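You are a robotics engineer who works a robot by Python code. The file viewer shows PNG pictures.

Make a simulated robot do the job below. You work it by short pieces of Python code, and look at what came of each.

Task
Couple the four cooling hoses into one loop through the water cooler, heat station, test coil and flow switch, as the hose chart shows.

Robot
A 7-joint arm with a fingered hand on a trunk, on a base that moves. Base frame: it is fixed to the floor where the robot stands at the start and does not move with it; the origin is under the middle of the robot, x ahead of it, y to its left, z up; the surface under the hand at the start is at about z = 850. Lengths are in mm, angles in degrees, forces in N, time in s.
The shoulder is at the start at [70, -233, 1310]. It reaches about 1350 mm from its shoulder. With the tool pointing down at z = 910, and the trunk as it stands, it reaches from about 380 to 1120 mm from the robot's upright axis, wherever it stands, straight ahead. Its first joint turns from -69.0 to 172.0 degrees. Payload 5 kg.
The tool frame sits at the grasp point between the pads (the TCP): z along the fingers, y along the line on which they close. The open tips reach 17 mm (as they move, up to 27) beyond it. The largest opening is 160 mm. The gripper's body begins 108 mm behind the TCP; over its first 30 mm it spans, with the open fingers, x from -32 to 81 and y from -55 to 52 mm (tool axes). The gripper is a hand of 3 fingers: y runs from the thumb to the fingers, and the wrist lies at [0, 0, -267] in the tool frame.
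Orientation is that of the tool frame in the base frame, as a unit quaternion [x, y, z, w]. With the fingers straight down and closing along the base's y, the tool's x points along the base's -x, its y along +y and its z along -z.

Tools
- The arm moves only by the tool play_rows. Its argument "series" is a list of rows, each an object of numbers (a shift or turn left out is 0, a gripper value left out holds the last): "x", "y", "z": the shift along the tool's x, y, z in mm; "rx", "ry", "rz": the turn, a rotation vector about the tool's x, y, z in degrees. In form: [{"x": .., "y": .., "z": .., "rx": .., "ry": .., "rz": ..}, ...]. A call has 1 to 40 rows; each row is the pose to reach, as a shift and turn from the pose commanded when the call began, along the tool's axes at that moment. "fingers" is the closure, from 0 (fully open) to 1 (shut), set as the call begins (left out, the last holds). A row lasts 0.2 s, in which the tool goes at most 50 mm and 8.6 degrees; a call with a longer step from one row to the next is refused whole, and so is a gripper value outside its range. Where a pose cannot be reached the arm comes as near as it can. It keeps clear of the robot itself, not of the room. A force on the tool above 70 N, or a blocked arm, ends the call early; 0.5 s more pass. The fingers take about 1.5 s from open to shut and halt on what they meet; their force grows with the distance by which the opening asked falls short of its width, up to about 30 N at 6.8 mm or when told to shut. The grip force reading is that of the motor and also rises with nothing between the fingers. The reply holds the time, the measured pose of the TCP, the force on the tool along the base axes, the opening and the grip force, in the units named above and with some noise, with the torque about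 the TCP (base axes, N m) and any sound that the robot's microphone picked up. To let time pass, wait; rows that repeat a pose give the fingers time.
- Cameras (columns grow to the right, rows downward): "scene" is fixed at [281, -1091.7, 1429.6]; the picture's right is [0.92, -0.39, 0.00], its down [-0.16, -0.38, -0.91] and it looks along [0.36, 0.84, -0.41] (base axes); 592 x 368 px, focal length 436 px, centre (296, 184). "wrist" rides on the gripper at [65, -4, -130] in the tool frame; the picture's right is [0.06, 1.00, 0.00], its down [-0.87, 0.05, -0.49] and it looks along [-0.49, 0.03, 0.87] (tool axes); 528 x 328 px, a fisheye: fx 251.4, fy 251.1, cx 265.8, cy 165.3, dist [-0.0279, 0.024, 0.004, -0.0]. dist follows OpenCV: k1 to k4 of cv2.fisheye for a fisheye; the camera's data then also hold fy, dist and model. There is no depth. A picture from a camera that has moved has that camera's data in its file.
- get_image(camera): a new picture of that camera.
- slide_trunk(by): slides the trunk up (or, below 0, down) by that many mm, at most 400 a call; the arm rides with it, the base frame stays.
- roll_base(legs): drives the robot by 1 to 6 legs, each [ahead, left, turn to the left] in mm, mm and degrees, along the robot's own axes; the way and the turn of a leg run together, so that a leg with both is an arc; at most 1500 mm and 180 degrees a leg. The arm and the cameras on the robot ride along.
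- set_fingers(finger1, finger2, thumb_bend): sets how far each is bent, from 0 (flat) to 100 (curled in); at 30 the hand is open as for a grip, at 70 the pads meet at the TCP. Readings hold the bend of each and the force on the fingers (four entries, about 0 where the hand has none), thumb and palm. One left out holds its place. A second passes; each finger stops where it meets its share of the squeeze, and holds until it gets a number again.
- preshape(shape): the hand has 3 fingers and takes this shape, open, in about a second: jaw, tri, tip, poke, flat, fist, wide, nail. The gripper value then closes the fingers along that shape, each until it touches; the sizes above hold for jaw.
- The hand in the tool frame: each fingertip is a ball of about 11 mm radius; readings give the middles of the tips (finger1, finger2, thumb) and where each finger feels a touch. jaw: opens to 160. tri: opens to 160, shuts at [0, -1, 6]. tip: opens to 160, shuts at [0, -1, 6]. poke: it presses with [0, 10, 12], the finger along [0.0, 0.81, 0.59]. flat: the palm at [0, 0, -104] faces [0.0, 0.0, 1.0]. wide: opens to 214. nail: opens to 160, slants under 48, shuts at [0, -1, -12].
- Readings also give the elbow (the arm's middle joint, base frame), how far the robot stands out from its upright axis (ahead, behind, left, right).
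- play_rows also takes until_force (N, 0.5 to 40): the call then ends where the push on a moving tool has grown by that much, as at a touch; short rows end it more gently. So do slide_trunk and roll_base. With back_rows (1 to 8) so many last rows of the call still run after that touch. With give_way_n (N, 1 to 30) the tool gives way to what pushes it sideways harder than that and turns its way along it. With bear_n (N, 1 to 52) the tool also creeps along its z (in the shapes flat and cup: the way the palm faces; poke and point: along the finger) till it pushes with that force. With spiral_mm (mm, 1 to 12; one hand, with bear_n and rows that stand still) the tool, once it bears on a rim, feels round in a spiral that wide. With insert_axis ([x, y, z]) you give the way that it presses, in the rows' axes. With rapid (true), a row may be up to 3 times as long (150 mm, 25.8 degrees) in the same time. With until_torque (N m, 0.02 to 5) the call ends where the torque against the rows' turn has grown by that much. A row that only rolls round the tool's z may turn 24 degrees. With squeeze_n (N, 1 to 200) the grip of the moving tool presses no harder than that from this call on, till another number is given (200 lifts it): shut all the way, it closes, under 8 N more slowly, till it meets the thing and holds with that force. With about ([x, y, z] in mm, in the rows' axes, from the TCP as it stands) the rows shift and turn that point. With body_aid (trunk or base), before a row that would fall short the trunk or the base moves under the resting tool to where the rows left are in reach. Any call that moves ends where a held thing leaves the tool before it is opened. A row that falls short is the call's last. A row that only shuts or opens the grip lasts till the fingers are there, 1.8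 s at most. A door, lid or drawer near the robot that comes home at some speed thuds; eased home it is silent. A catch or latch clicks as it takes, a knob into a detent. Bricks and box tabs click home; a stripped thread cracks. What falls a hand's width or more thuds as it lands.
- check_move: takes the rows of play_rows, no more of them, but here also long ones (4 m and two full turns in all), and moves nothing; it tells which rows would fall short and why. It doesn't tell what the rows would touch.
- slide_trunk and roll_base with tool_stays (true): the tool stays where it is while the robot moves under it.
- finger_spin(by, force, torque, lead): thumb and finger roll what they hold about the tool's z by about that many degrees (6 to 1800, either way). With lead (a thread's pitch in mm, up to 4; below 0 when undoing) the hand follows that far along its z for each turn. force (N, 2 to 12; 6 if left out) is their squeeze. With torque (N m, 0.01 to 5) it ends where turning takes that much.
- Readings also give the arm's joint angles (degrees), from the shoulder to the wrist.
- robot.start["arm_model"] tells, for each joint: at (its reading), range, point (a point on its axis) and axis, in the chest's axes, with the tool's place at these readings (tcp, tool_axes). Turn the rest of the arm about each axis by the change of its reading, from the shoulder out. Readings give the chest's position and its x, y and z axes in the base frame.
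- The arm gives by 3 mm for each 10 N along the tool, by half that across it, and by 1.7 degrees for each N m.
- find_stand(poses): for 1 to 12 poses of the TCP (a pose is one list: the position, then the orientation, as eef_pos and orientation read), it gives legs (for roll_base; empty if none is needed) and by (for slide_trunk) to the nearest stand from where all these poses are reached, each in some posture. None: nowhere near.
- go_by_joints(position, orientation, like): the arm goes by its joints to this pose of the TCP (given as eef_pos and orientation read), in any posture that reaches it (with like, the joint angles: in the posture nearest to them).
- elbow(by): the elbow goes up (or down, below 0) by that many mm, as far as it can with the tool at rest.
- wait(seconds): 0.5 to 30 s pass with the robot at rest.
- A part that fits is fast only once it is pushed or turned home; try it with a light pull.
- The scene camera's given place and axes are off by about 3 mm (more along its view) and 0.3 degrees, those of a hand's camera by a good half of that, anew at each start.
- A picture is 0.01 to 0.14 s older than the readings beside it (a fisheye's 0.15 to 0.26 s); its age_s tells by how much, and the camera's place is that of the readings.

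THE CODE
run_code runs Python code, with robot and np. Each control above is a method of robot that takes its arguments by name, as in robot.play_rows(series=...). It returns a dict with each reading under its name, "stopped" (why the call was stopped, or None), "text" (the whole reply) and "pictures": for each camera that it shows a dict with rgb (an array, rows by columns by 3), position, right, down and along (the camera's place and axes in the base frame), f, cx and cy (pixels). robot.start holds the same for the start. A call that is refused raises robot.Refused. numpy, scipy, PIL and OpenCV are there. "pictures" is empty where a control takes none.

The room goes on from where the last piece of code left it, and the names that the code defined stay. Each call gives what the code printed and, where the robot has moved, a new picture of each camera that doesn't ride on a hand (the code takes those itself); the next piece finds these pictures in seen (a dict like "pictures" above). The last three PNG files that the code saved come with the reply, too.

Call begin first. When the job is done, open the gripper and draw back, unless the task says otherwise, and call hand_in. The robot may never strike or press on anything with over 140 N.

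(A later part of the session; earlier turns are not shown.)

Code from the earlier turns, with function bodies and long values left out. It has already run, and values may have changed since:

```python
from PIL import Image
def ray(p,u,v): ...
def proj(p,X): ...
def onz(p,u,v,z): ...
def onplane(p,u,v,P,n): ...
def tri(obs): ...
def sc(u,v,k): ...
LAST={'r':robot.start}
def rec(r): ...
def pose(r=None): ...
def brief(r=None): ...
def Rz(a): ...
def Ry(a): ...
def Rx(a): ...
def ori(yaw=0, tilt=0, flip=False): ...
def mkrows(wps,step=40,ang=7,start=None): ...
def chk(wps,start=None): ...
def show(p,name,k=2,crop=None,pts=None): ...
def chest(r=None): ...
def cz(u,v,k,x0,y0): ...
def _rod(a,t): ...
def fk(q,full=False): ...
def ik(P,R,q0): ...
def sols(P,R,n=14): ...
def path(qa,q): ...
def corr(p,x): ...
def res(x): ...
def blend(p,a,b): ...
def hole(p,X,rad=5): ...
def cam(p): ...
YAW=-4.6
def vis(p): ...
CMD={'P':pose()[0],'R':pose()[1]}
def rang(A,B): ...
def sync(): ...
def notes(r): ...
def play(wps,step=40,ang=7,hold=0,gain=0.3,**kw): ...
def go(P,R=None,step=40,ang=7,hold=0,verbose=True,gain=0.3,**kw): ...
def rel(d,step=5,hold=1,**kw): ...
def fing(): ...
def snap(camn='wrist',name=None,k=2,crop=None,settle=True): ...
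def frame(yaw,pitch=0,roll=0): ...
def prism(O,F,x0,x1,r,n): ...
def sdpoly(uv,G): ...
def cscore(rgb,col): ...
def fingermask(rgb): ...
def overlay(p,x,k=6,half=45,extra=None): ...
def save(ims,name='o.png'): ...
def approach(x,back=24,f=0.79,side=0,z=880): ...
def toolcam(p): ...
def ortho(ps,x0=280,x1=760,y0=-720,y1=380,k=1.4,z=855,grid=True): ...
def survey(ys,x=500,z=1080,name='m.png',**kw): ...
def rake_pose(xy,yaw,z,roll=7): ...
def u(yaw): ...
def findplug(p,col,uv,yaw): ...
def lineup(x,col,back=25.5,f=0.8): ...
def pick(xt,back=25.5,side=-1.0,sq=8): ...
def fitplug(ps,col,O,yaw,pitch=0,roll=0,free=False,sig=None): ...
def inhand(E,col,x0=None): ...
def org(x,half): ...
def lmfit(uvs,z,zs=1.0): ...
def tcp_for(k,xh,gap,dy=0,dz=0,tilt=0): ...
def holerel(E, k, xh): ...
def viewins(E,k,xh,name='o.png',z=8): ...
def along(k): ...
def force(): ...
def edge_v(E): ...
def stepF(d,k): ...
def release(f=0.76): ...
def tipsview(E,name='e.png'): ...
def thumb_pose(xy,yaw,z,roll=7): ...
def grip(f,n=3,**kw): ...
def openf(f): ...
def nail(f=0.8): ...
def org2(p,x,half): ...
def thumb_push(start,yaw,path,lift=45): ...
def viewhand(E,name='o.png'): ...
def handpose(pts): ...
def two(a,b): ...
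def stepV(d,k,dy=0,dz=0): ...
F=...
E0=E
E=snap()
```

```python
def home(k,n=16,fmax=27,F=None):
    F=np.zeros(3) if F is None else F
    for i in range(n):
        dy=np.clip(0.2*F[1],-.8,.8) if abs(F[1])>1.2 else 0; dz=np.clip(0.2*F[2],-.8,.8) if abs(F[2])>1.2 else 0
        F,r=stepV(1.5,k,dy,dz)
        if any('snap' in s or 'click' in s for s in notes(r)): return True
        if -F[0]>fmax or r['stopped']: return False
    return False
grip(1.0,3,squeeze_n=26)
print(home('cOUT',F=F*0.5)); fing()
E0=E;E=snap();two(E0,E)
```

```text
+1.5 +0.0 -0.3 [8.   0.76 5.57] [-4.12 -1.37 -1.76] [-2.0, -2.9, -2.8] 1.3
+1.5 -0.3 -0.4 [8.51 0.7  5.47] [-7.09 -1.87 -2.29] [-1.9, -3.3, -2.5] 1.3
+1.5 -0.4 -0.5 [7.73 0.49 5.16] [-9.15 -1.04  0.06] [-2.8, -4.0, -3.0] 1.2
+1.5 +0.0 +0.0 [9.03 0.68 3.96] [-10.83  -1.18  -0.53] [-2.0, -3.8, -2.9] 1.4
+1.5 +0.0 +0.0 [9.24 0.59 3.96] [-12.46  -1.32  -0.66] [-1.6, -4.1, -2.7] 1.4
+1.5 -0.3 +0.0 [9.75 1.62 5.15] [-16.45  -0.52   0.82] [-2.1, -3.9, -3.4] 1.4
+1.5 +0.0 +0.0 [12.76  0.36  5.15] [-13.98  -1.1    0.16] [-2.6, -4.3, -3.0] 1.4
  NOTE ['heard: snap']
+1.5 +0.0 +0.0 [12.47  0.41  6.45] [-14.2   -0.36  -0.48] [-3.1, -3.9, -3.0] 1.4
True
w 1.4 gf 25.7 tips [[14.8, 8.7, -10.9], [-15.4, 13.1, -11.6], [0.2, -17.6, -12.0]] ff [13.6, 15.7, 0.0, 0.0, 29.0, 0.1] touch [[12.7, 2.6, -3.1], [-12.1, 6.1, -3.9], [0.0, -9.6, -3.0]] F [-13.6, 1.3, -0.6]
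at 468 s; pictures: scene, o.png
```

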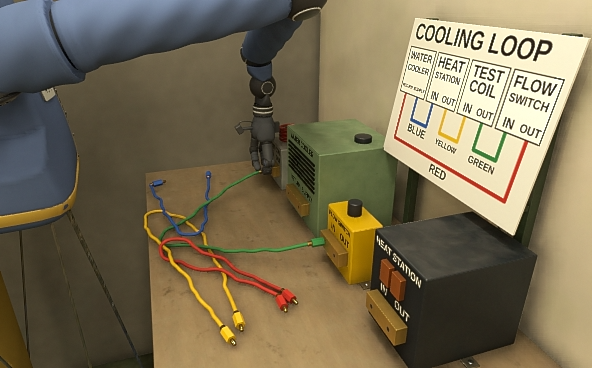

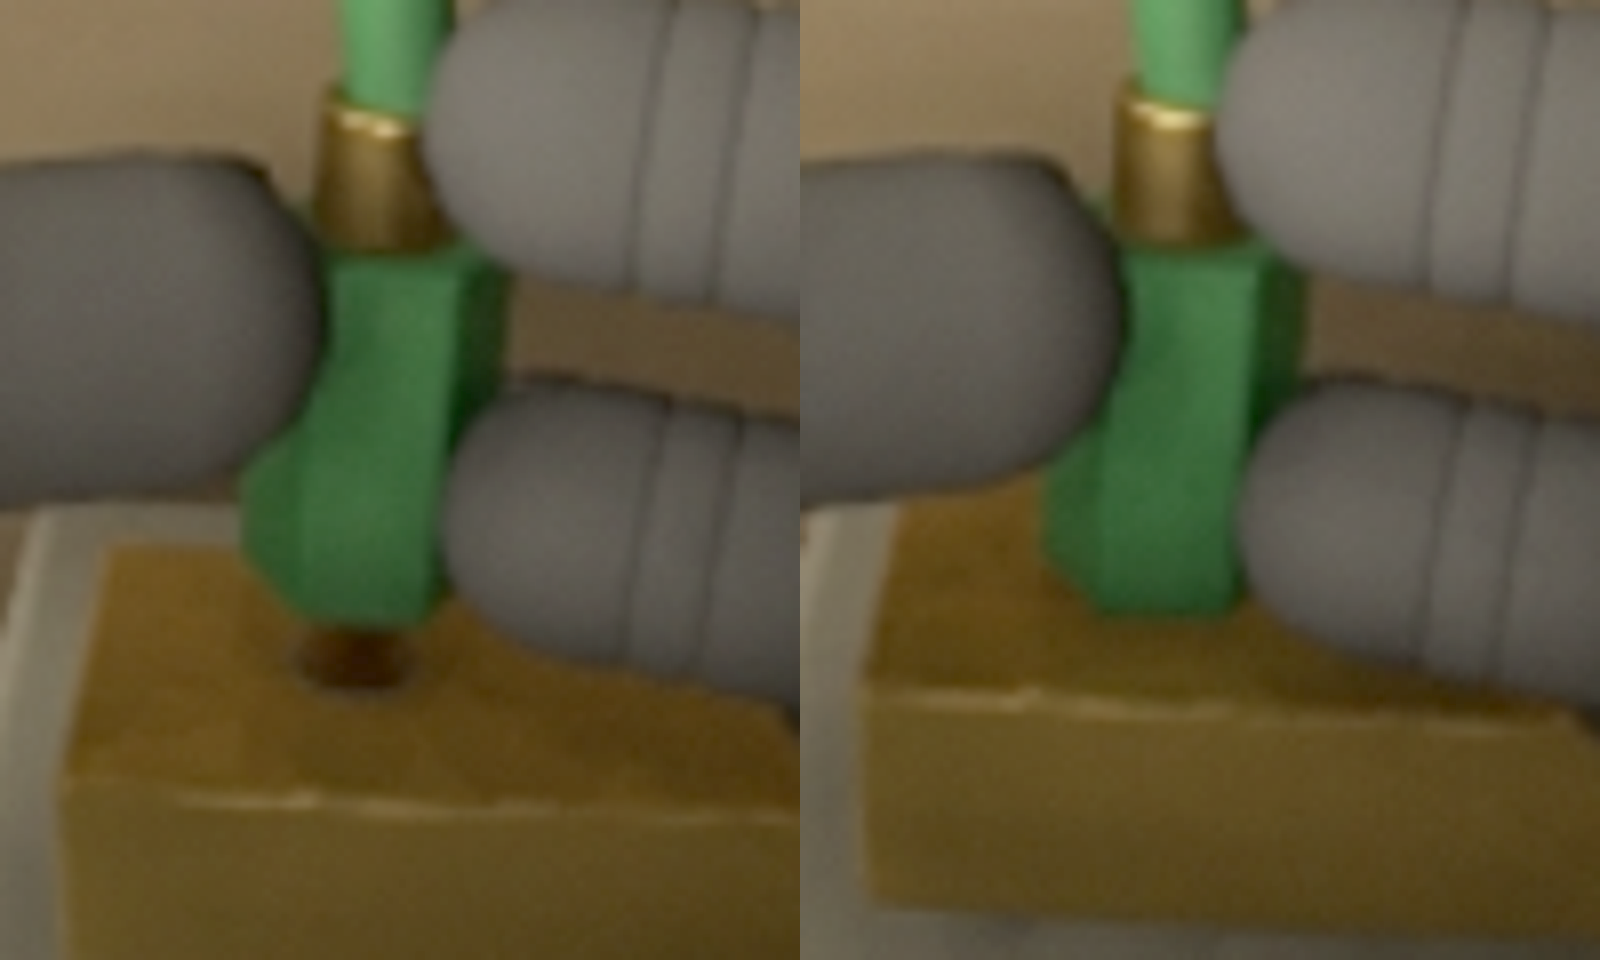

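```python
def finish(k):
    for i in range(3):
        F,r=stepV(1.4,k)
        if -F[0]>18: break
    e0=edge_v(snap(settle=False))
    for i in range(12):
        F,r=stepV(-1.8,k)
        if F[0]>4: break
    e1=edge_v(snap(settle=False)); print('edge pushed/pulled',e0,e1,'pull',F[0])
    for i in range(4):
        F,r=stepV(1.3,k)
        if F[0]<0: break
def release(f=0.76):
    openf(f); grip(f,2,squeeze_n=200); fing()
    rel(-3*u(YAW),step=3,hold=0,verbose=False)
    r=rel([0,0,35]-3*u(YAW),step=4,hold=0,until_force=6)
    if not r['stopped']: rel([0,0,45]-30*u(YAW),step=15)
finish('cOUT'); release()
E=snap()
go([560,100,1040],ori(0)); rec(robot.preshape(shape='jaw'))
def survey(ys,x=500,z=1080,name='m.png',tilt=-15,**kw):
    ps=[]
    for y in ys:
        r=go([x,y,z],ori(0,tilt),hold=1,verbose=False); ps.append(snap())
    Image.fromarray(ortho(ps,**kw)).save(name); return ps
SV=survey([200,0,-200,-380],x=480,x0=220)
show(E,'e.png',2);
```

```text
+1.4 +0.0 +0.0 [14.17  0.55  5.16] [-18.92  -1.87  -0.09] [-3.5, -3.5, -3.1] 1.4
-1.8 +0.0 +0.0 [14.06  0.34  5.23] [-14.63   0.86   0.12] [-3.1, -4.2, -2.6] 1.4
-1.8 +0.0 +0.0 [14.07  0.24  5.23] [-9.84  0.93 -1.17] [-3.0, -4.7, -2.8] 1.4
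-1.8 +0.0 +0.0 [14.08  0.36  5.26] [-4.64  0.02 -1.54] [-3.6, -4.2, -2.8] 1.4
-1.8 +0.0 +0.0 [13.92  0.45  5.6 ] [-1.62 -1.09 -2.4 ] [-2.7, -4.1, -2.4] 1.4
-1.8 +0.0 +0.0 [13.83  0.34  5.7 ] [ 4.46 -0.69 -2.36] [-2.9, -4.4, -3.1] 1.4
edge pushed/pulled 207.51 207.48 pull 4.460068146968227
+1.3 +0.0 +0.0 [13.83  0.34  5.6 ] [ 2.78 -0.73 -1.2 ] [-2.9, -3.9, -2.6] 1.4
+1.3 +0.0 +0.0 [13.81  0.46  5.7 ] [ 1.71 -1.93 -2.76] [-3.8, -4.0, -2.9] 1.4
+1.3 +0.0 +0.0 [13.93  0.47  5.62] [-1.28 -2.8  -2.35] [-3.0, -3.8, -2.5] 1.4
w 38.1 gf 0.0 tips [[14.2, 29.9, -12.3], [-15.7, 28.9, -11.8], [-0.9, -31.6, -13.5]] ff [0.0, 2.9, 0.0, 0.1, 0.1, 0.1] touch [None, [-25.2, 52.7, -20.5], None] F [-2.4, 1.4, 1.0]
t 480.8 pos [670.8, 98.4, 942.6] F [0.9, -0.5, -0.3] M [-0.01, -0.01, 0.02] w 38.1 gf 0.0 J [106.6, 10.0, -112.8, 104.9, -66.4, 11.8, 97.9] stop None
t 481.9 pos [639.8, 99.5, 987.1] F [-0.1, -0.3, -0.5] M [-0.01, 0.02, -0.03] w 38.1 gf 0.0 J [109.3, 11.0, -109.5, 109.4, -68.6, 13.6, 101.5] stop None
t 483.6 pos [560.5, 100.5, 1041.3] F [0.8, 0.0, -0.2] M [-0.02, 0.02, 0.0] w 38.1 gf 0.1 J [114.0, 11.1, -105.1, 119.5, -69.7, 15.8, 108.1] stop None
at 493 s; pictures: scene, m.png, e.png
```

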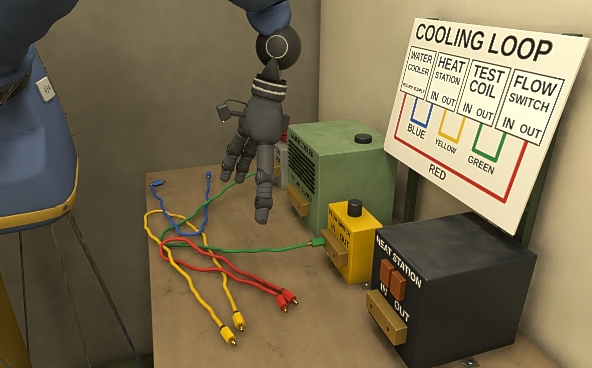

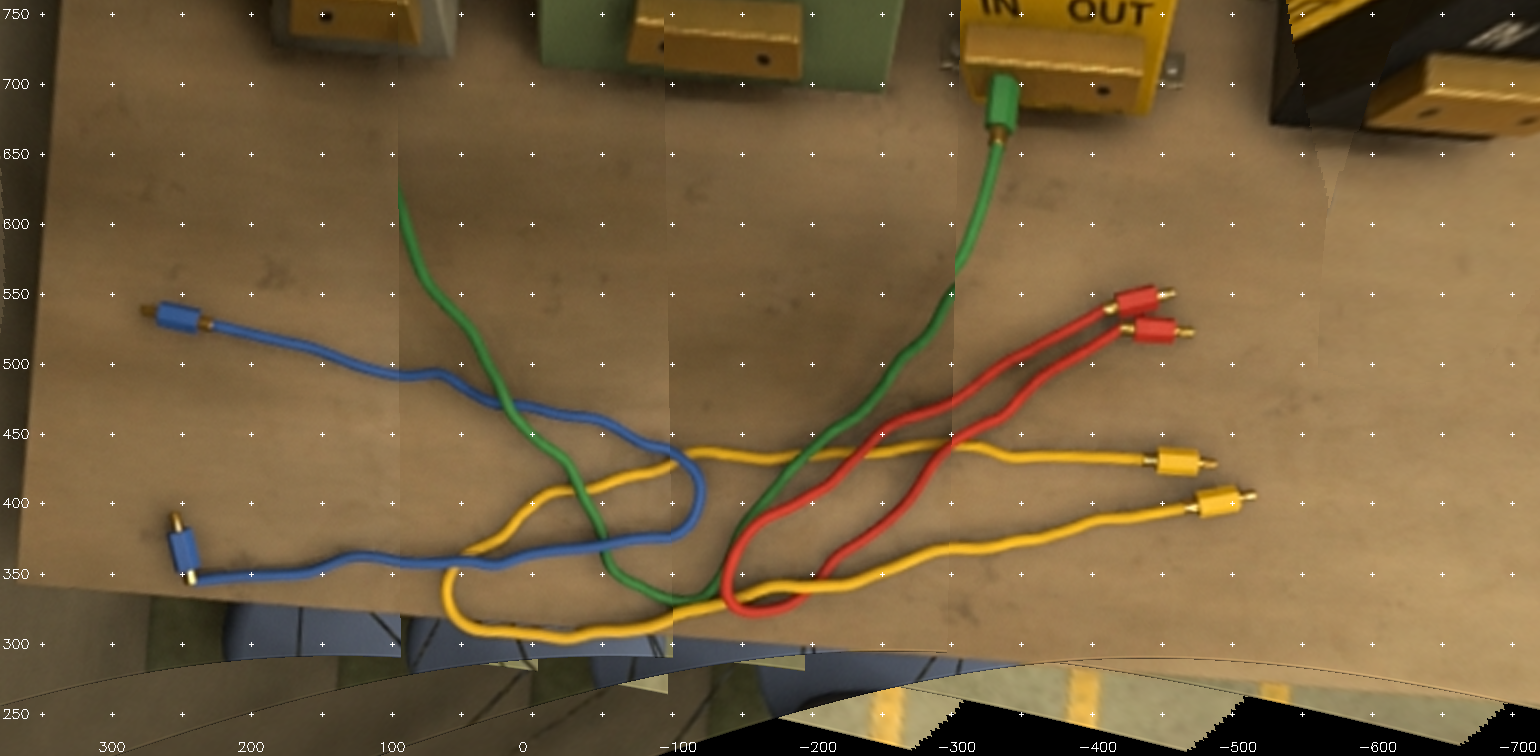

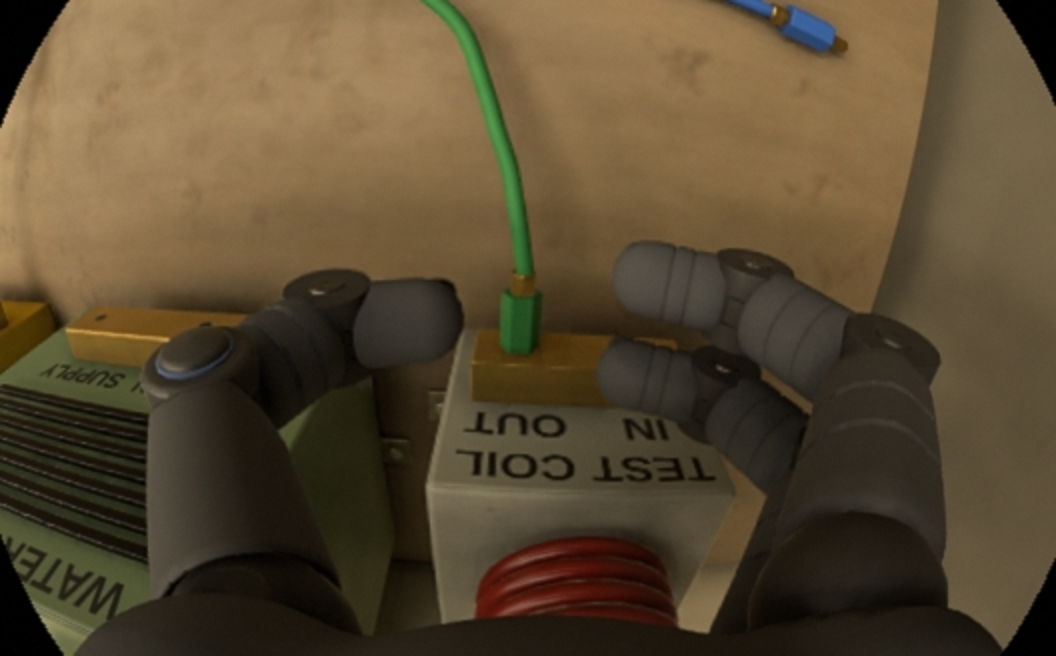

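```python
print(chk([([480,-450,1150],ori(0,-40)),([380,-480,1200],ori(0,-75))]))
print(chk([([500,-400,1120],ori(90,0)),([480,-450,1200],ori(150,40))]))
P,R=rake_pose((497,-360),-55,880); print(P,chk([(P+[0,0,100],R),(P+[0,0,-30],R),(P+[-30,-50,-30],R)]))
```

```text
would fall short: row 1, 2, 3 (row 1: joint 3, 5 at its end (1 is at the shoulder); short by 46.0 mm and 12.0 degrees; another posture of the arm reaches the last pose; with body_aid the robot looks for a place from which the rows are in reach)
fingertips at the last pose, as now bent (base frame): [[372.0, -386.0, 1212.0], [379.0, -388.0, 1183.0], [378.0, -570.0, 1198.0]]
would fall short: row 6, 7 (row 6: joint 3, 5 at its end (1 is at the shoulder); short by 8.0 mm and 4.0 degrees; another posture of the arm reaches the last pose; with body_aid the robot looks for a place from which the rows are in reach)
fingertips at the last pose, as now bent (base frame): [[443.0, -530.0, 1185.0], [423.0, -517.0, 1204.0], [525.0, -366.0, 1195.0]]
[ 424.23 -410.95  908.46] every row is in reach
fingertips at the last pose, as now bent (base frame): [[461.0, -396.0, 861.0], [478.0, -421.0, 860.0], [321.0, -512.0, 884.0]]
at 493 s; pictures: scene
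```

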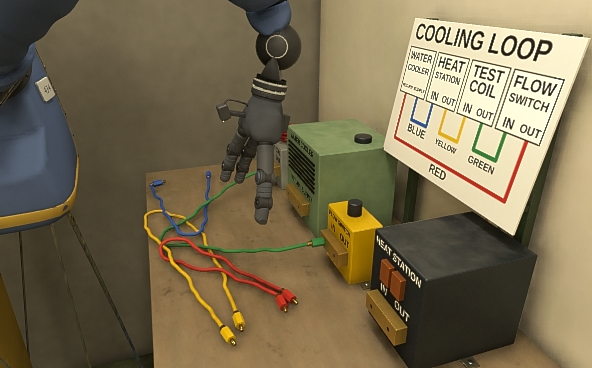

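```python
go([500,-380,1100],ori(0,0),verbose=False)
go([500,-380,1100],ori(90,-30),hold=1); V1=snap()
go([500,-300,1100],ori(0,0),verbose=False)
go([520,-200,1100],ori(0,-40),hold=1); V2=snap()
go([500,-300,1100],ori(0,0),verbose=False)
go([500,-380,1100],ori(-90,20),hold=1); V3=snap()
Image.fromarray(np.vstack([show(v,None,2) for v in (V1,V2,V3)])).save('room.png')
```

```text
t 497.6 pos [501.1, -380.4, 1098.9] F [0.4, 0.3, 0.1] M [-0.02, -0.01, 0.0] w 159.2 gf 0.0 J [142.1, 31.7, -142.1, 141.5, -77.8, 14.2, -2.9] stop None
t 503.2 pos [520.2, -200.0, 1099.4] F [0.4, 0.2, -0.4] M [-0.02, 0.03, 0.0] w 159.2 gf 0.1 J [126.5, 31.1, -131.4, 115.5, -72.9, 57.5, 69.0] stop None
t 508.5 pos [501.4, -379.8, 1099.7] F [-0.8, -0.2, -1.0] M [-0.01, 0.03, 0.0] w 159.2 gf 0.1 J [143.9, 42.8, -139.5, 141.1, -78.0, 15.1, 170.8] stop None
at 509 s; pictures: scene, room.png
```

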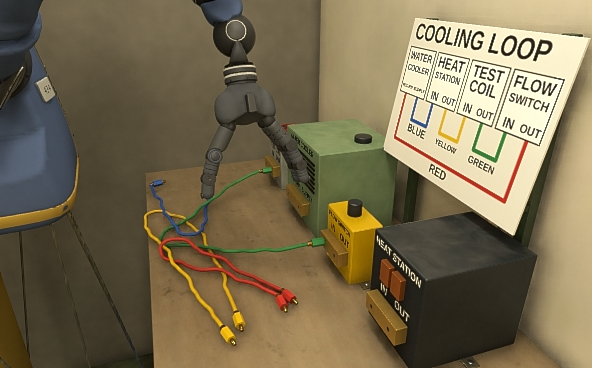

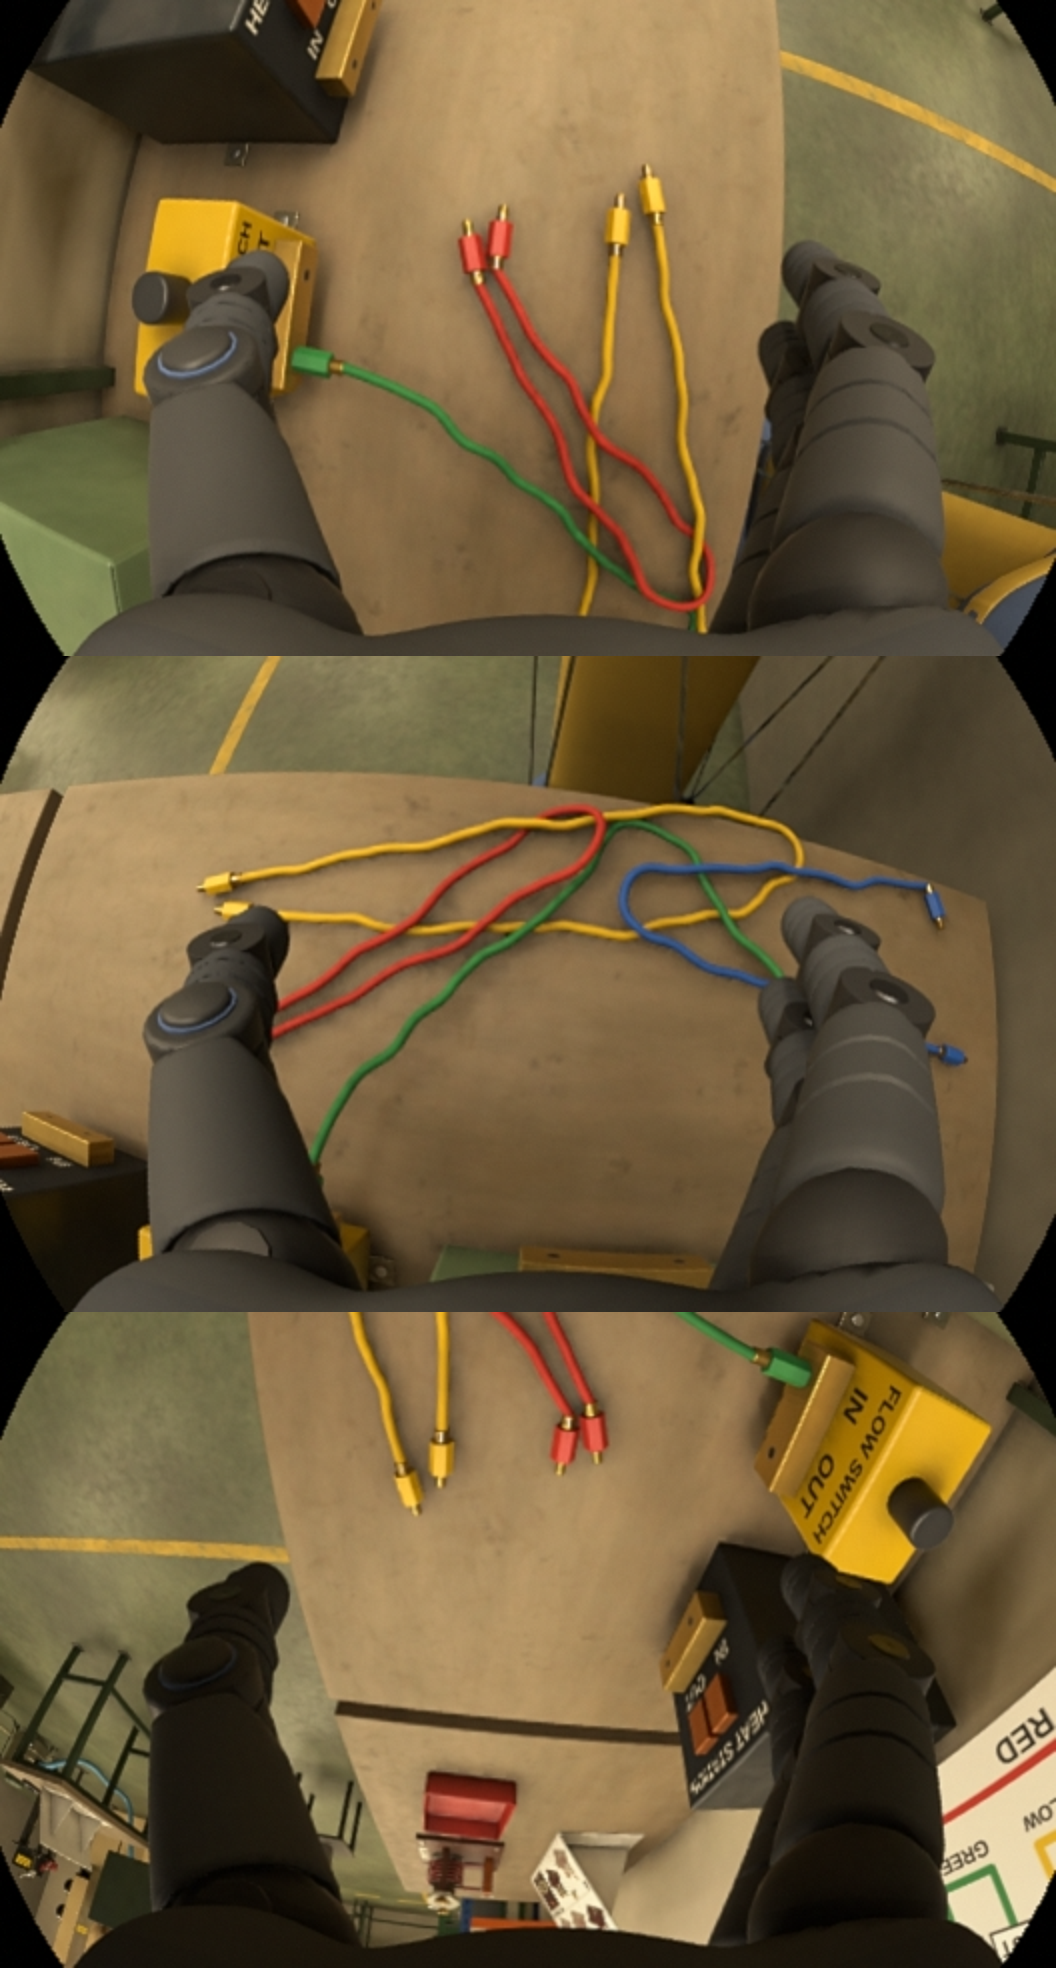

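```python
P,R=rake_pose((497,-360),-55,880)
go([470,-390,1050],ori(-55),verbose=False); go(P+[0,0,60],R,verbose=False); go(P,R,hold=2)
E=snap(); tipsview(E)
```

```text
t 513.7 pos [426.6, -410.7, 907.8] F [0.2, -0.2, 0.4] M [0.01, 0.01, -0.02] w 159.2 gf 0.1 J [125.8, 64.9, -143.0, 140.9, -72.5, -1.9, 123.3] stop None
[[ 490.02 -347.72  890.96]
 [ 505.9  -372.49  890.7 ]
 [ 350.05 -464.18  914.57]]
at 514 s; pictures: scene, e.png
```

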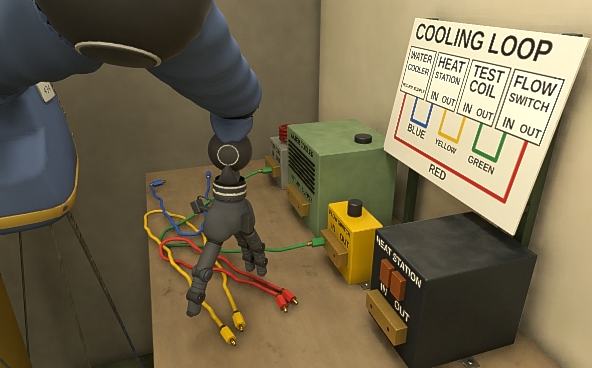

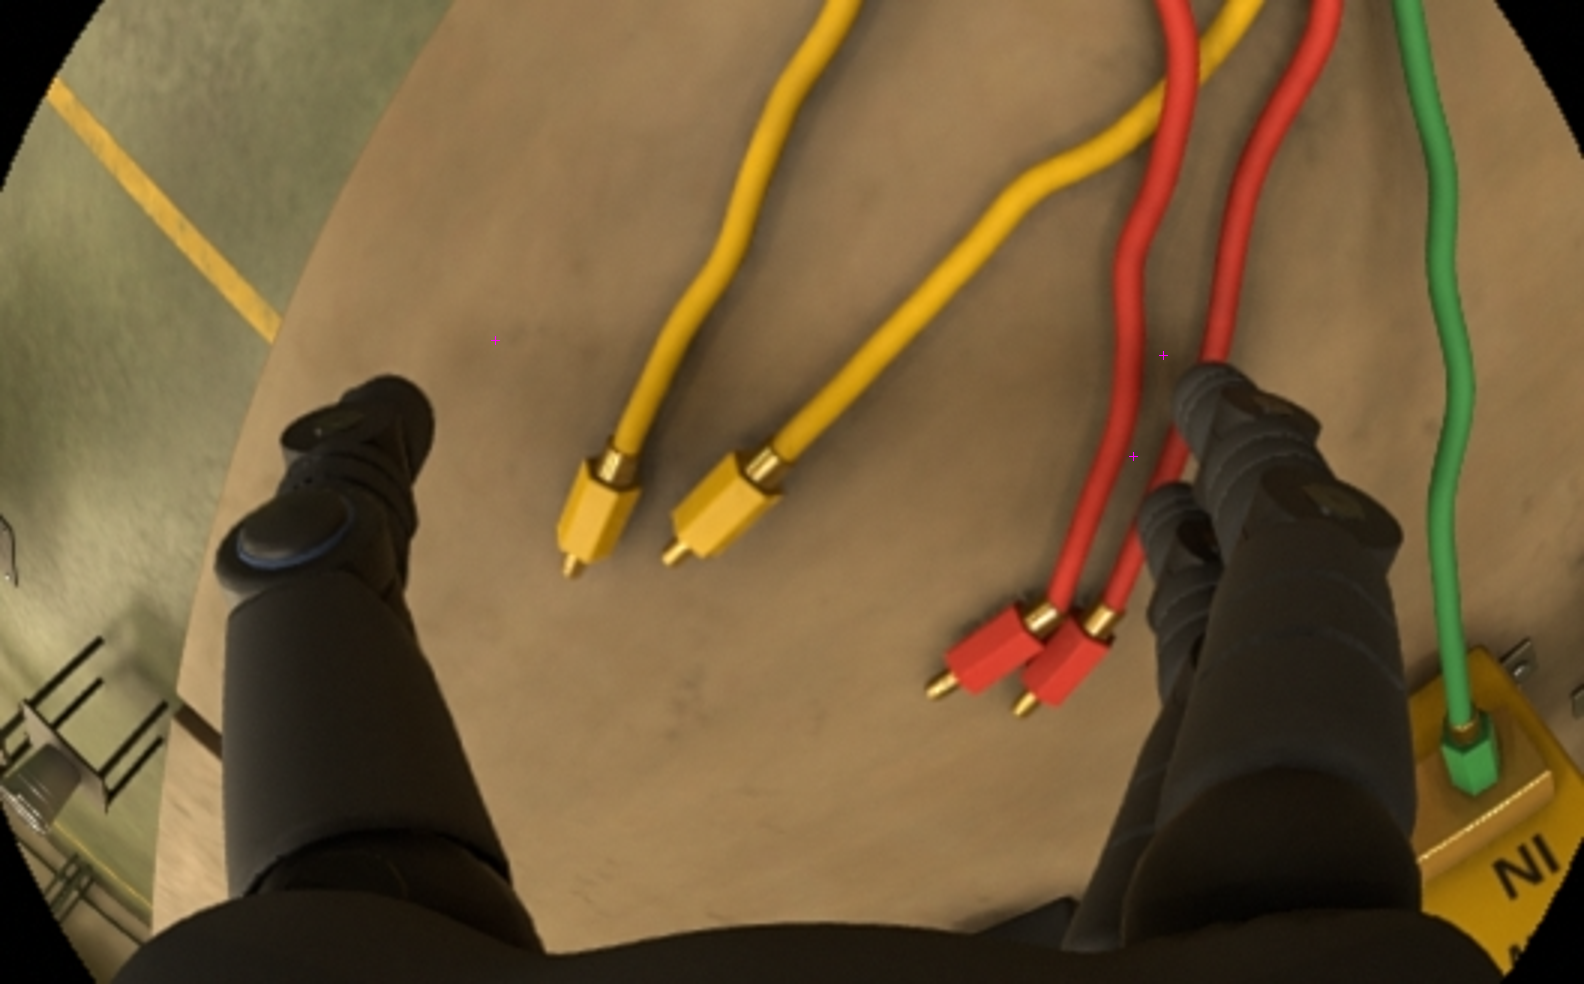

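```python
rel(-14*u(-55)+2*u(35)+[0,0,-14],step=8,verbose=False)
r=rel([0,0,-22],step=1.5,hold=0,until_force=2); fing()
rel([0,0,1.2],step=2,hold=0,verbose=False)
rel(-18*u(35)+5*u(-55),step=4,verbose=False); E1=snap()
rel(-18*u(35)+50*u(-55),step=5,verbose=False); E2=snap()
rel(-16*u(35)+5*u(-55),step=4,verbose=False)
rel(4*u(35)+[0,0,40],step=10)
go([500,-410,950],ori(-70),hold=1)
E3=snap()
save([show(e,None,2,(180,0,480,300)) for e in (E1,E2)]); show(E3,'e.png',3);
```

```text
NOTE ["stopped in row 11: the force on the tool changed by as much as was asked; the commanded pose now lies on the row's line, as far along as the tool got"]
t 518.7 pos [418.2, -398.1, 881.0] F [0.3, -0.9, 0.7] M [-0.02, -0.02, 0.01] w 158.0 gf 0.0 J [116.5, 65.5, -135.9, 141.2, -74.1, -5.7, 125.2] stop stopped in row 11: the force on the tool changed by as much as was asked; the commanded pose now lies on the row's line, as far along as the tool got
w 158.0 gf 0.0 tips [[14.3, 91.0, 6.2], [-14.8, 90.3, 5.3], [0.0, -92.0, 4.2]] ff [0.1, 0.0, 0.1, 0.0, 0.0, 0.0] touch None F [0.3, -0.9, 0.7]
t 527.4 pos [412.4, -474.7, 922.6] F [-0.3, 0.2, -0.2] M [0.01, 0.01, 0.01] w 159.0 gf 0.2 J [128.1, 77.6, -138.6, 139.4, -83.7, -0.9, 113.2] stop None
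t 528.5 pos [498.9, -408.2, 953.5] F [0.5, -0.2, 0.1] M [0.02, -0.03, 0.05] w 159.0 gf 0.1 J [125.8, 68.7, -133.4, 136.2, -74.8, 1.6, 133.3] stop None
at 529 s; pictures: scene, o.png, e.png
```

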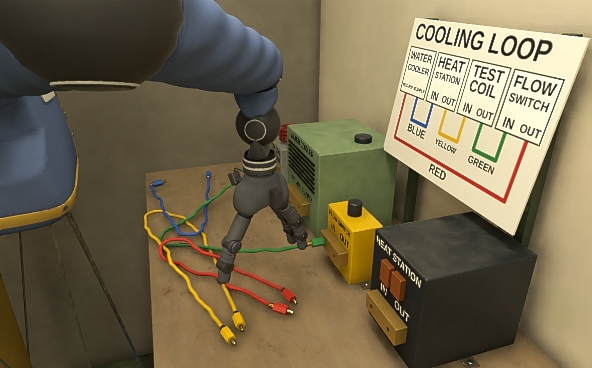

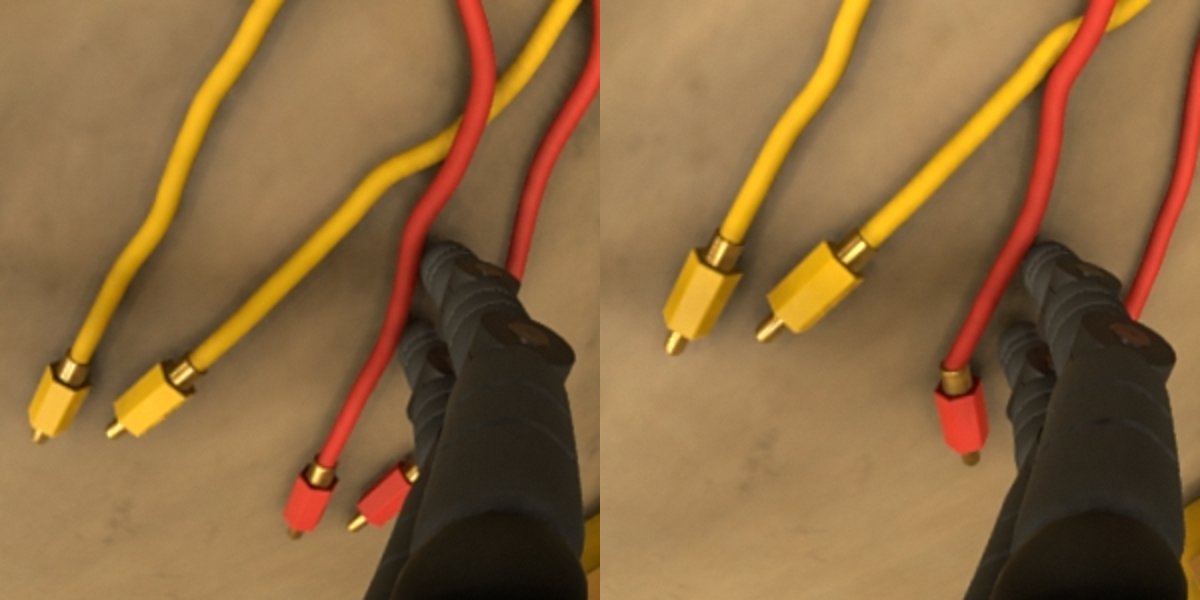

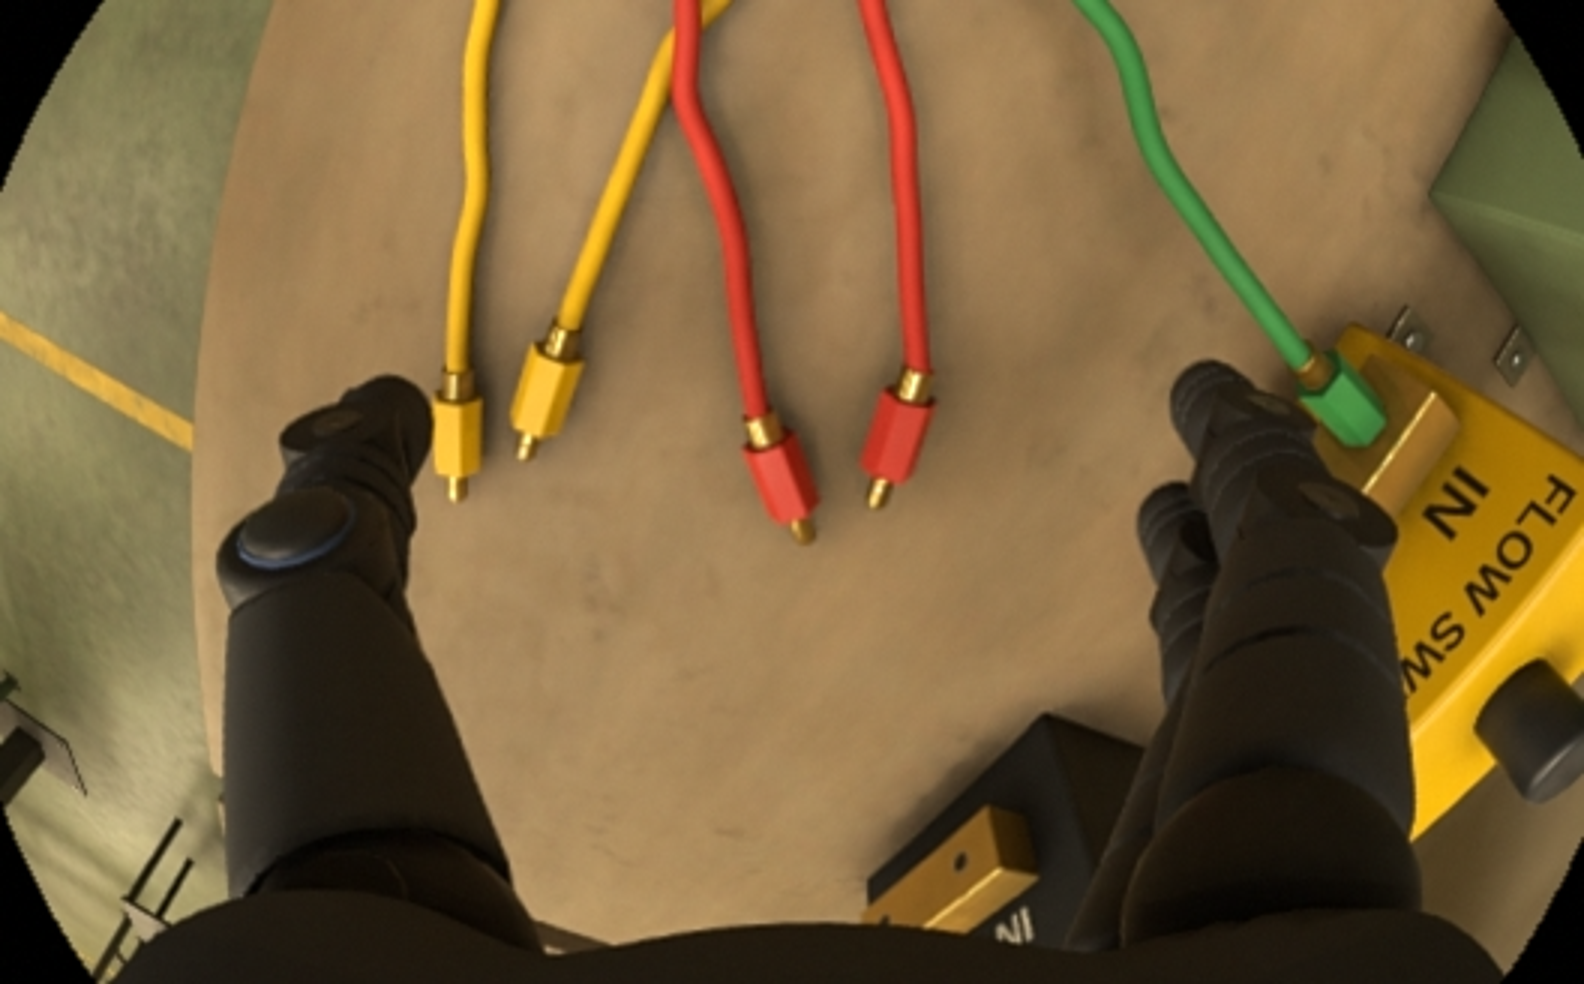

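```python
xr2=findplug(E3,'r',(888/3,478/3),-78);xr1=findplug(E3,'r',(795/3,520/3),-45);print(xr2,xr1)
def roll(a,l,t=0):
    r=rec(robot.roll_base(legs=[[a,l,t]])); sync(); print(r['robot x, y, heading'],r['eef_pos'],notes(r))
go([540,-330,1030],ori(-70),verbose=False)
roll(-60,-130)
go([500,-410,950],ori(-70),hold=1)
E3=snap()
xr2=fitplug(E3,'r',xr2[:3],xr2[3]);xr1=fitplug(E3,'r',xr1[:3],xr1[3]);print(xr2,xr1)
save([overlay(E3,xr2),overlay(E3,xr1)])
```

```text
[ 547.62 -444.81  858.    -80.62    0.      0.48] [ 525.36 -470.72  858.    -49.12   -0.     -0.77]
[-58.4, -131.1, -0.3] [478.1, -463.9, 1031.8] []
t 532.9 pos [496.6, -414.5, 949.5] F [0.1, -0.5, 0.7] M [-0.05, -0.03, 0.01] w 159.0 gf 0.1 J [118.1, 50.1, -127.8, 132.8, -66.9, 2.4, 147.1] stop None
[ 547.89 -444.35  858.    -80.08    0.      1.05] [ 525.5  -470.23  858.    -49.16   -0.     -0.71]
at 533 s; pictures: scene, o.png
```

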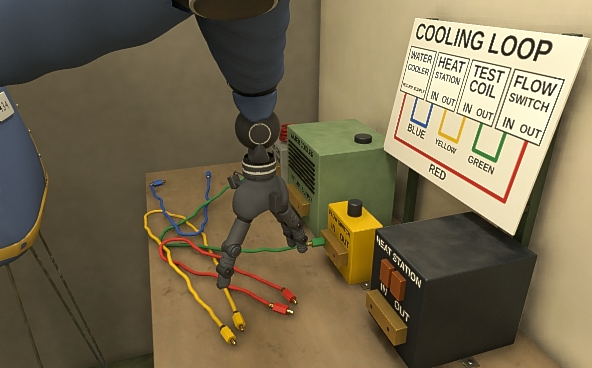

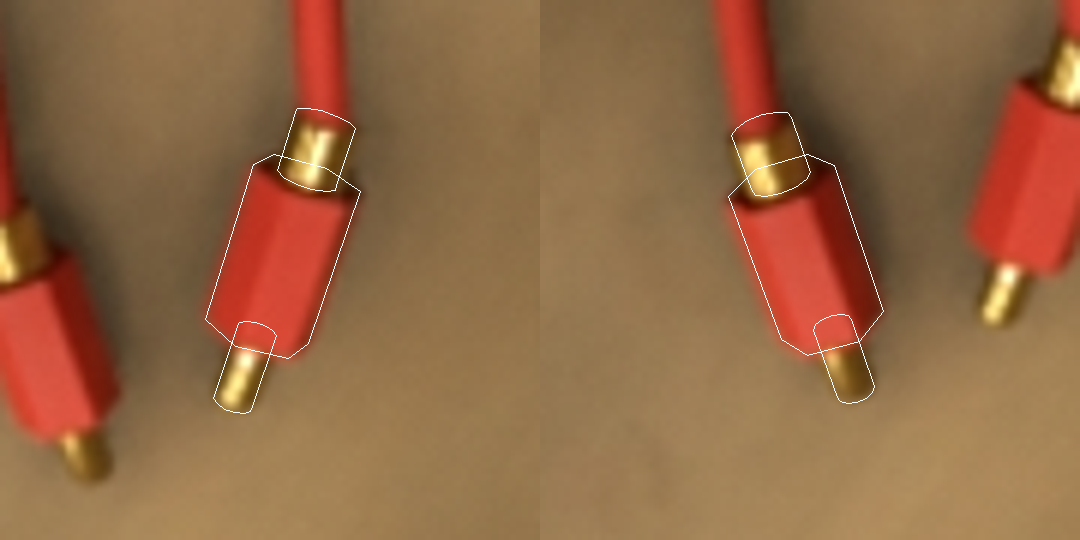

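```python
def finger_push(start,yaw,path,lift=45):
    P,R=rake_pose(start,yaw,880)
    go([P[0],P[1],max(CMD['P'][2],P[2]+15)],R,verbose=False); go(P,R,hold=1,verbose=False)
    rel([0,0,-14],step=8,verbose=False)
    r=rel([0,0,-21],step=1.5,hold=0,until_force=2,verbose=False); print('  touch z',CMD['P'][2]-P[2]+880)
    rel([0,0,1.2],step=2,hold=0,verbose=False)
    P0=CMD['P'].copy(); R=CMD['R']
    play([(P0+[x-start[0],y-start[1],0],R) for x,y in path],step=4,hold=1,gain=0,until_force=6)
    d=np.array(path[-1])-np.array(path[-2] if len(path)>1 else start); d=d/np.linalg.norm(d)
    rel([-4*d[0],-4*d[1],3],step=4,hold=0,verbose=False); rel([0,0,lift],step=15,verbose=False)
finger_push((517,-424),-65,[(505,-434),(484,-448)])
go([520,-400,950],ori(-75),hold=1)
E3=snap(); show(E3,'e.png',2);
xr2=fitplug(E3,'r',xr2[:3],xr2[3]);print(xr2)
```

```text
NOTE ["stopped in row 13: the force on the tool changed by as much as was asked; the commanded pose now lies on the row's line, as far along as the tool got"]
  touch z 848.8436483048465
t 547.0 pos [518.2, -402.1, 949.7] F [0.4, -0.9, -0.8] M [0.01, -0.01, 0.01] w 158.8 gf 0.0 J [115.4, 48.4, -124.6, 130.0, -68.3, 3.2, 152.0] stop None
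[ 547.69 -445.82  858.    -80.63   -0.      0.56]
at 548 s; pictures: scene, e.png
```

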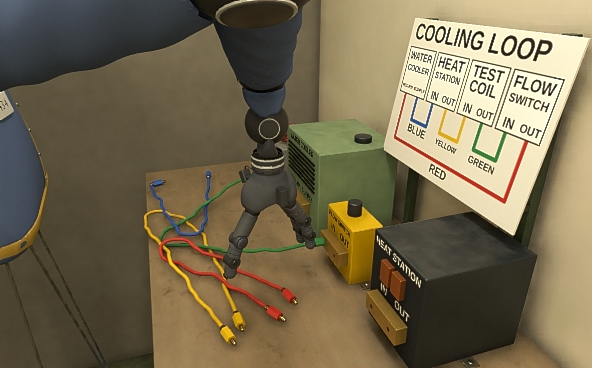

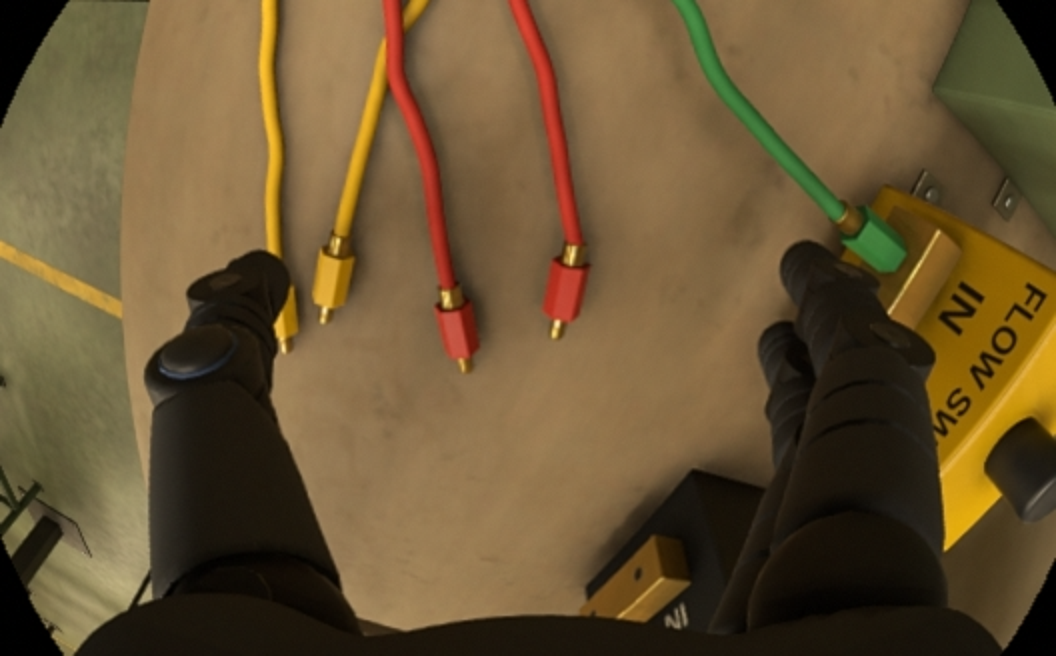

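```python
def pick(xt,back=25.5,side=-1.0,sq=8,up=3.5):
    yaw=np.degrees(np.arctan2(-CMD['R'][1,0],-CMD['R'][0,0])); F=frame(yaw)
    O=CMD['P']+F@np.array([xt[0],xt[1],0]); y2=yaw+xt[3]
    P=O-back*u(y2)-side*u(y2+90); P[2]=860
    go(P,ori(y2),step=6,gain=0,verbose=False)
    r=rel([0,0,-16],step=1.5,hold=0,until_force=2.5,verbose=False); print('touch z',CMD['P'][2])
    if not r['stopped'] or CMD['P'][2]>852.5: print('no clean touch'); fing(); return False
    rel([0,0,up],step=2,hold=1,verbose=False)
    r=grip(1.0,8,squeeze_n=sq); fing()
    r=rel([0,0,20],step=5,verbose=False); fing()
    if r['stopped']: return False
    grip(1.0,5,squeeze_n=22); fing()
    return LAST['r']['finger forces'][4]>10
nail(0.8)
xt=lineup(xr2,'r',back=25.5)
```

```text
t 554.6 pos [543.8, -421.5, 888.8] F [0.3, 0.3, 0.3] M [0.01, -0.01, 0.02] w 31.8 gf 0.0 J [108.6, 49.6, -124.1, 124.6, -67.4, -1.1, 151.6] stop None
[ 547.38 -444.87  858.    -80.73   -0.     -0.03]
t 556.1 pos [542.7, -419.0, 872.1] F [-0.4, 0.4, -0.8] M [-0.01, 0.0, 0.0] w 31.8 gf 0.0 J [106.8, 49.2, -124.3, 124.2, -66.6, -3.1, 151.5] stop None
rel [ 25.48   0.45 -14.07  -0.32  -0.    -0.16]
at 557 s; pictures: scene, o.png
```

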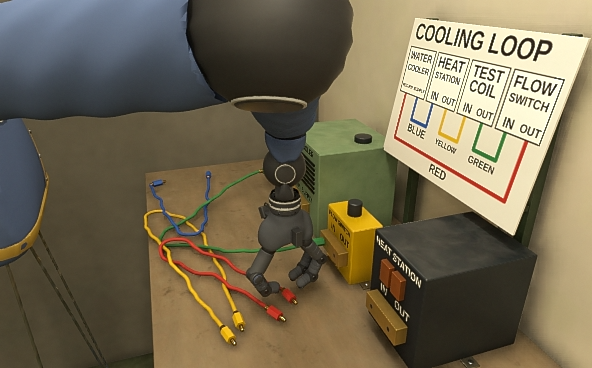

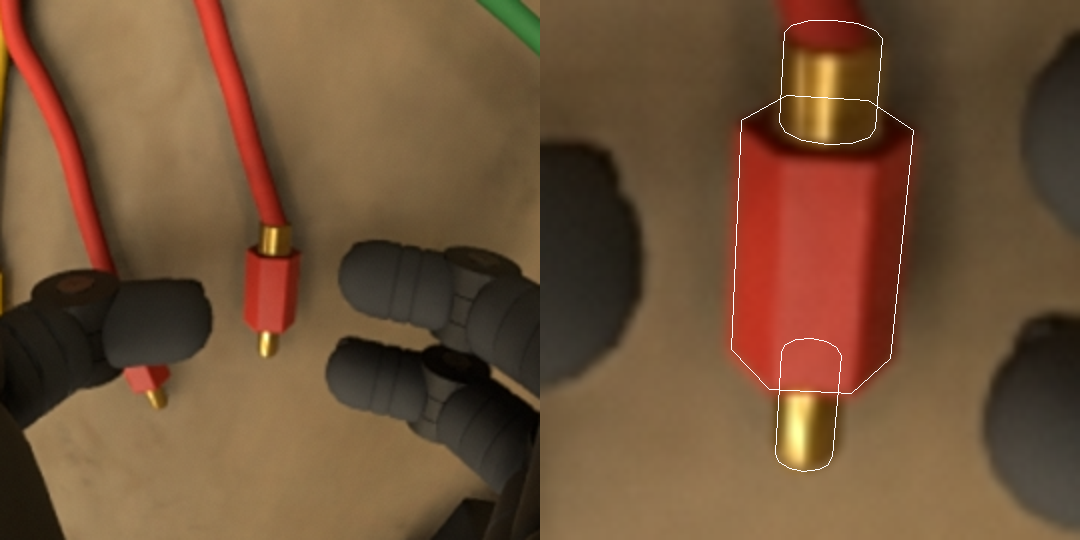

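```python
brief(); print(CMD['P'],xt)
ok=pick(xt,back=25.5);print(ok)
E=snap(); viewhand(E)
```

```text
t 556.6 pos [542.7, -418.9, 872.1] F [-1.1, 0.7, -0.2] M [-0.01, 0.0, -0.02] w 31.8 gf 0.0 J [106.8, 49.3, -124.3, 124.2, -66.5, -3.2, 151.5] stop None
[ 543.1  -419.49  872.03] [ 25.48   0.45 -14.07  -0.32  -0.    -0.16]
  NOTE ["stopped in row 10: the force on the tool changed by as much as was asked; the commanded pose now lies on the row's line, as far along as the tool got"]
touch z 848.2
w 9.1 gf 5.1 tips [[14.6, 11.7, -11.9], [-14.8, 13.4, -12.3], [0.2, -17.9, -14.0]] ff [1.8, 1.5, 0.0, 0.0, 3.7, 0.1] touch [[12.1, 5.0, -8.9], [-15.5, 5.2, -8.0], [-1.2, -9.1, -8.6]] F [0.5, -0.6, 1.6]
w 6.3 gf 7.5 tips [[14.6, 11.7, -11.9], [-15.2, 14.5, -11.2], [-0.6, -17.4, -13.2]] ff [3.5, 2.9, 0.1, 0.0, 6.8, 0.0] touch [[12.0, 3.7, -4.9], [-12.9, 5.6, -6.0], [-2.0, -8.8, -5.8]] F [-1.1, -0.1, 0.0]
w 5.0 gf 22.6 tips [[15.1, 10.9, -11.5], [-15.2, 14.5, -11.2], [-0.6, -17.4, -13.2]] ff [8.3, 9.3, 0.1, 0.0, 18.2, 0.0] touch [[11.3, 3.4, -4.1], [-12.2, 6.5, -3.6], [-3.0, -9.1, -3.8]] F [-0.5, -0.6, -0.5]
True
at 566 s; pictures: scene, o.png
```

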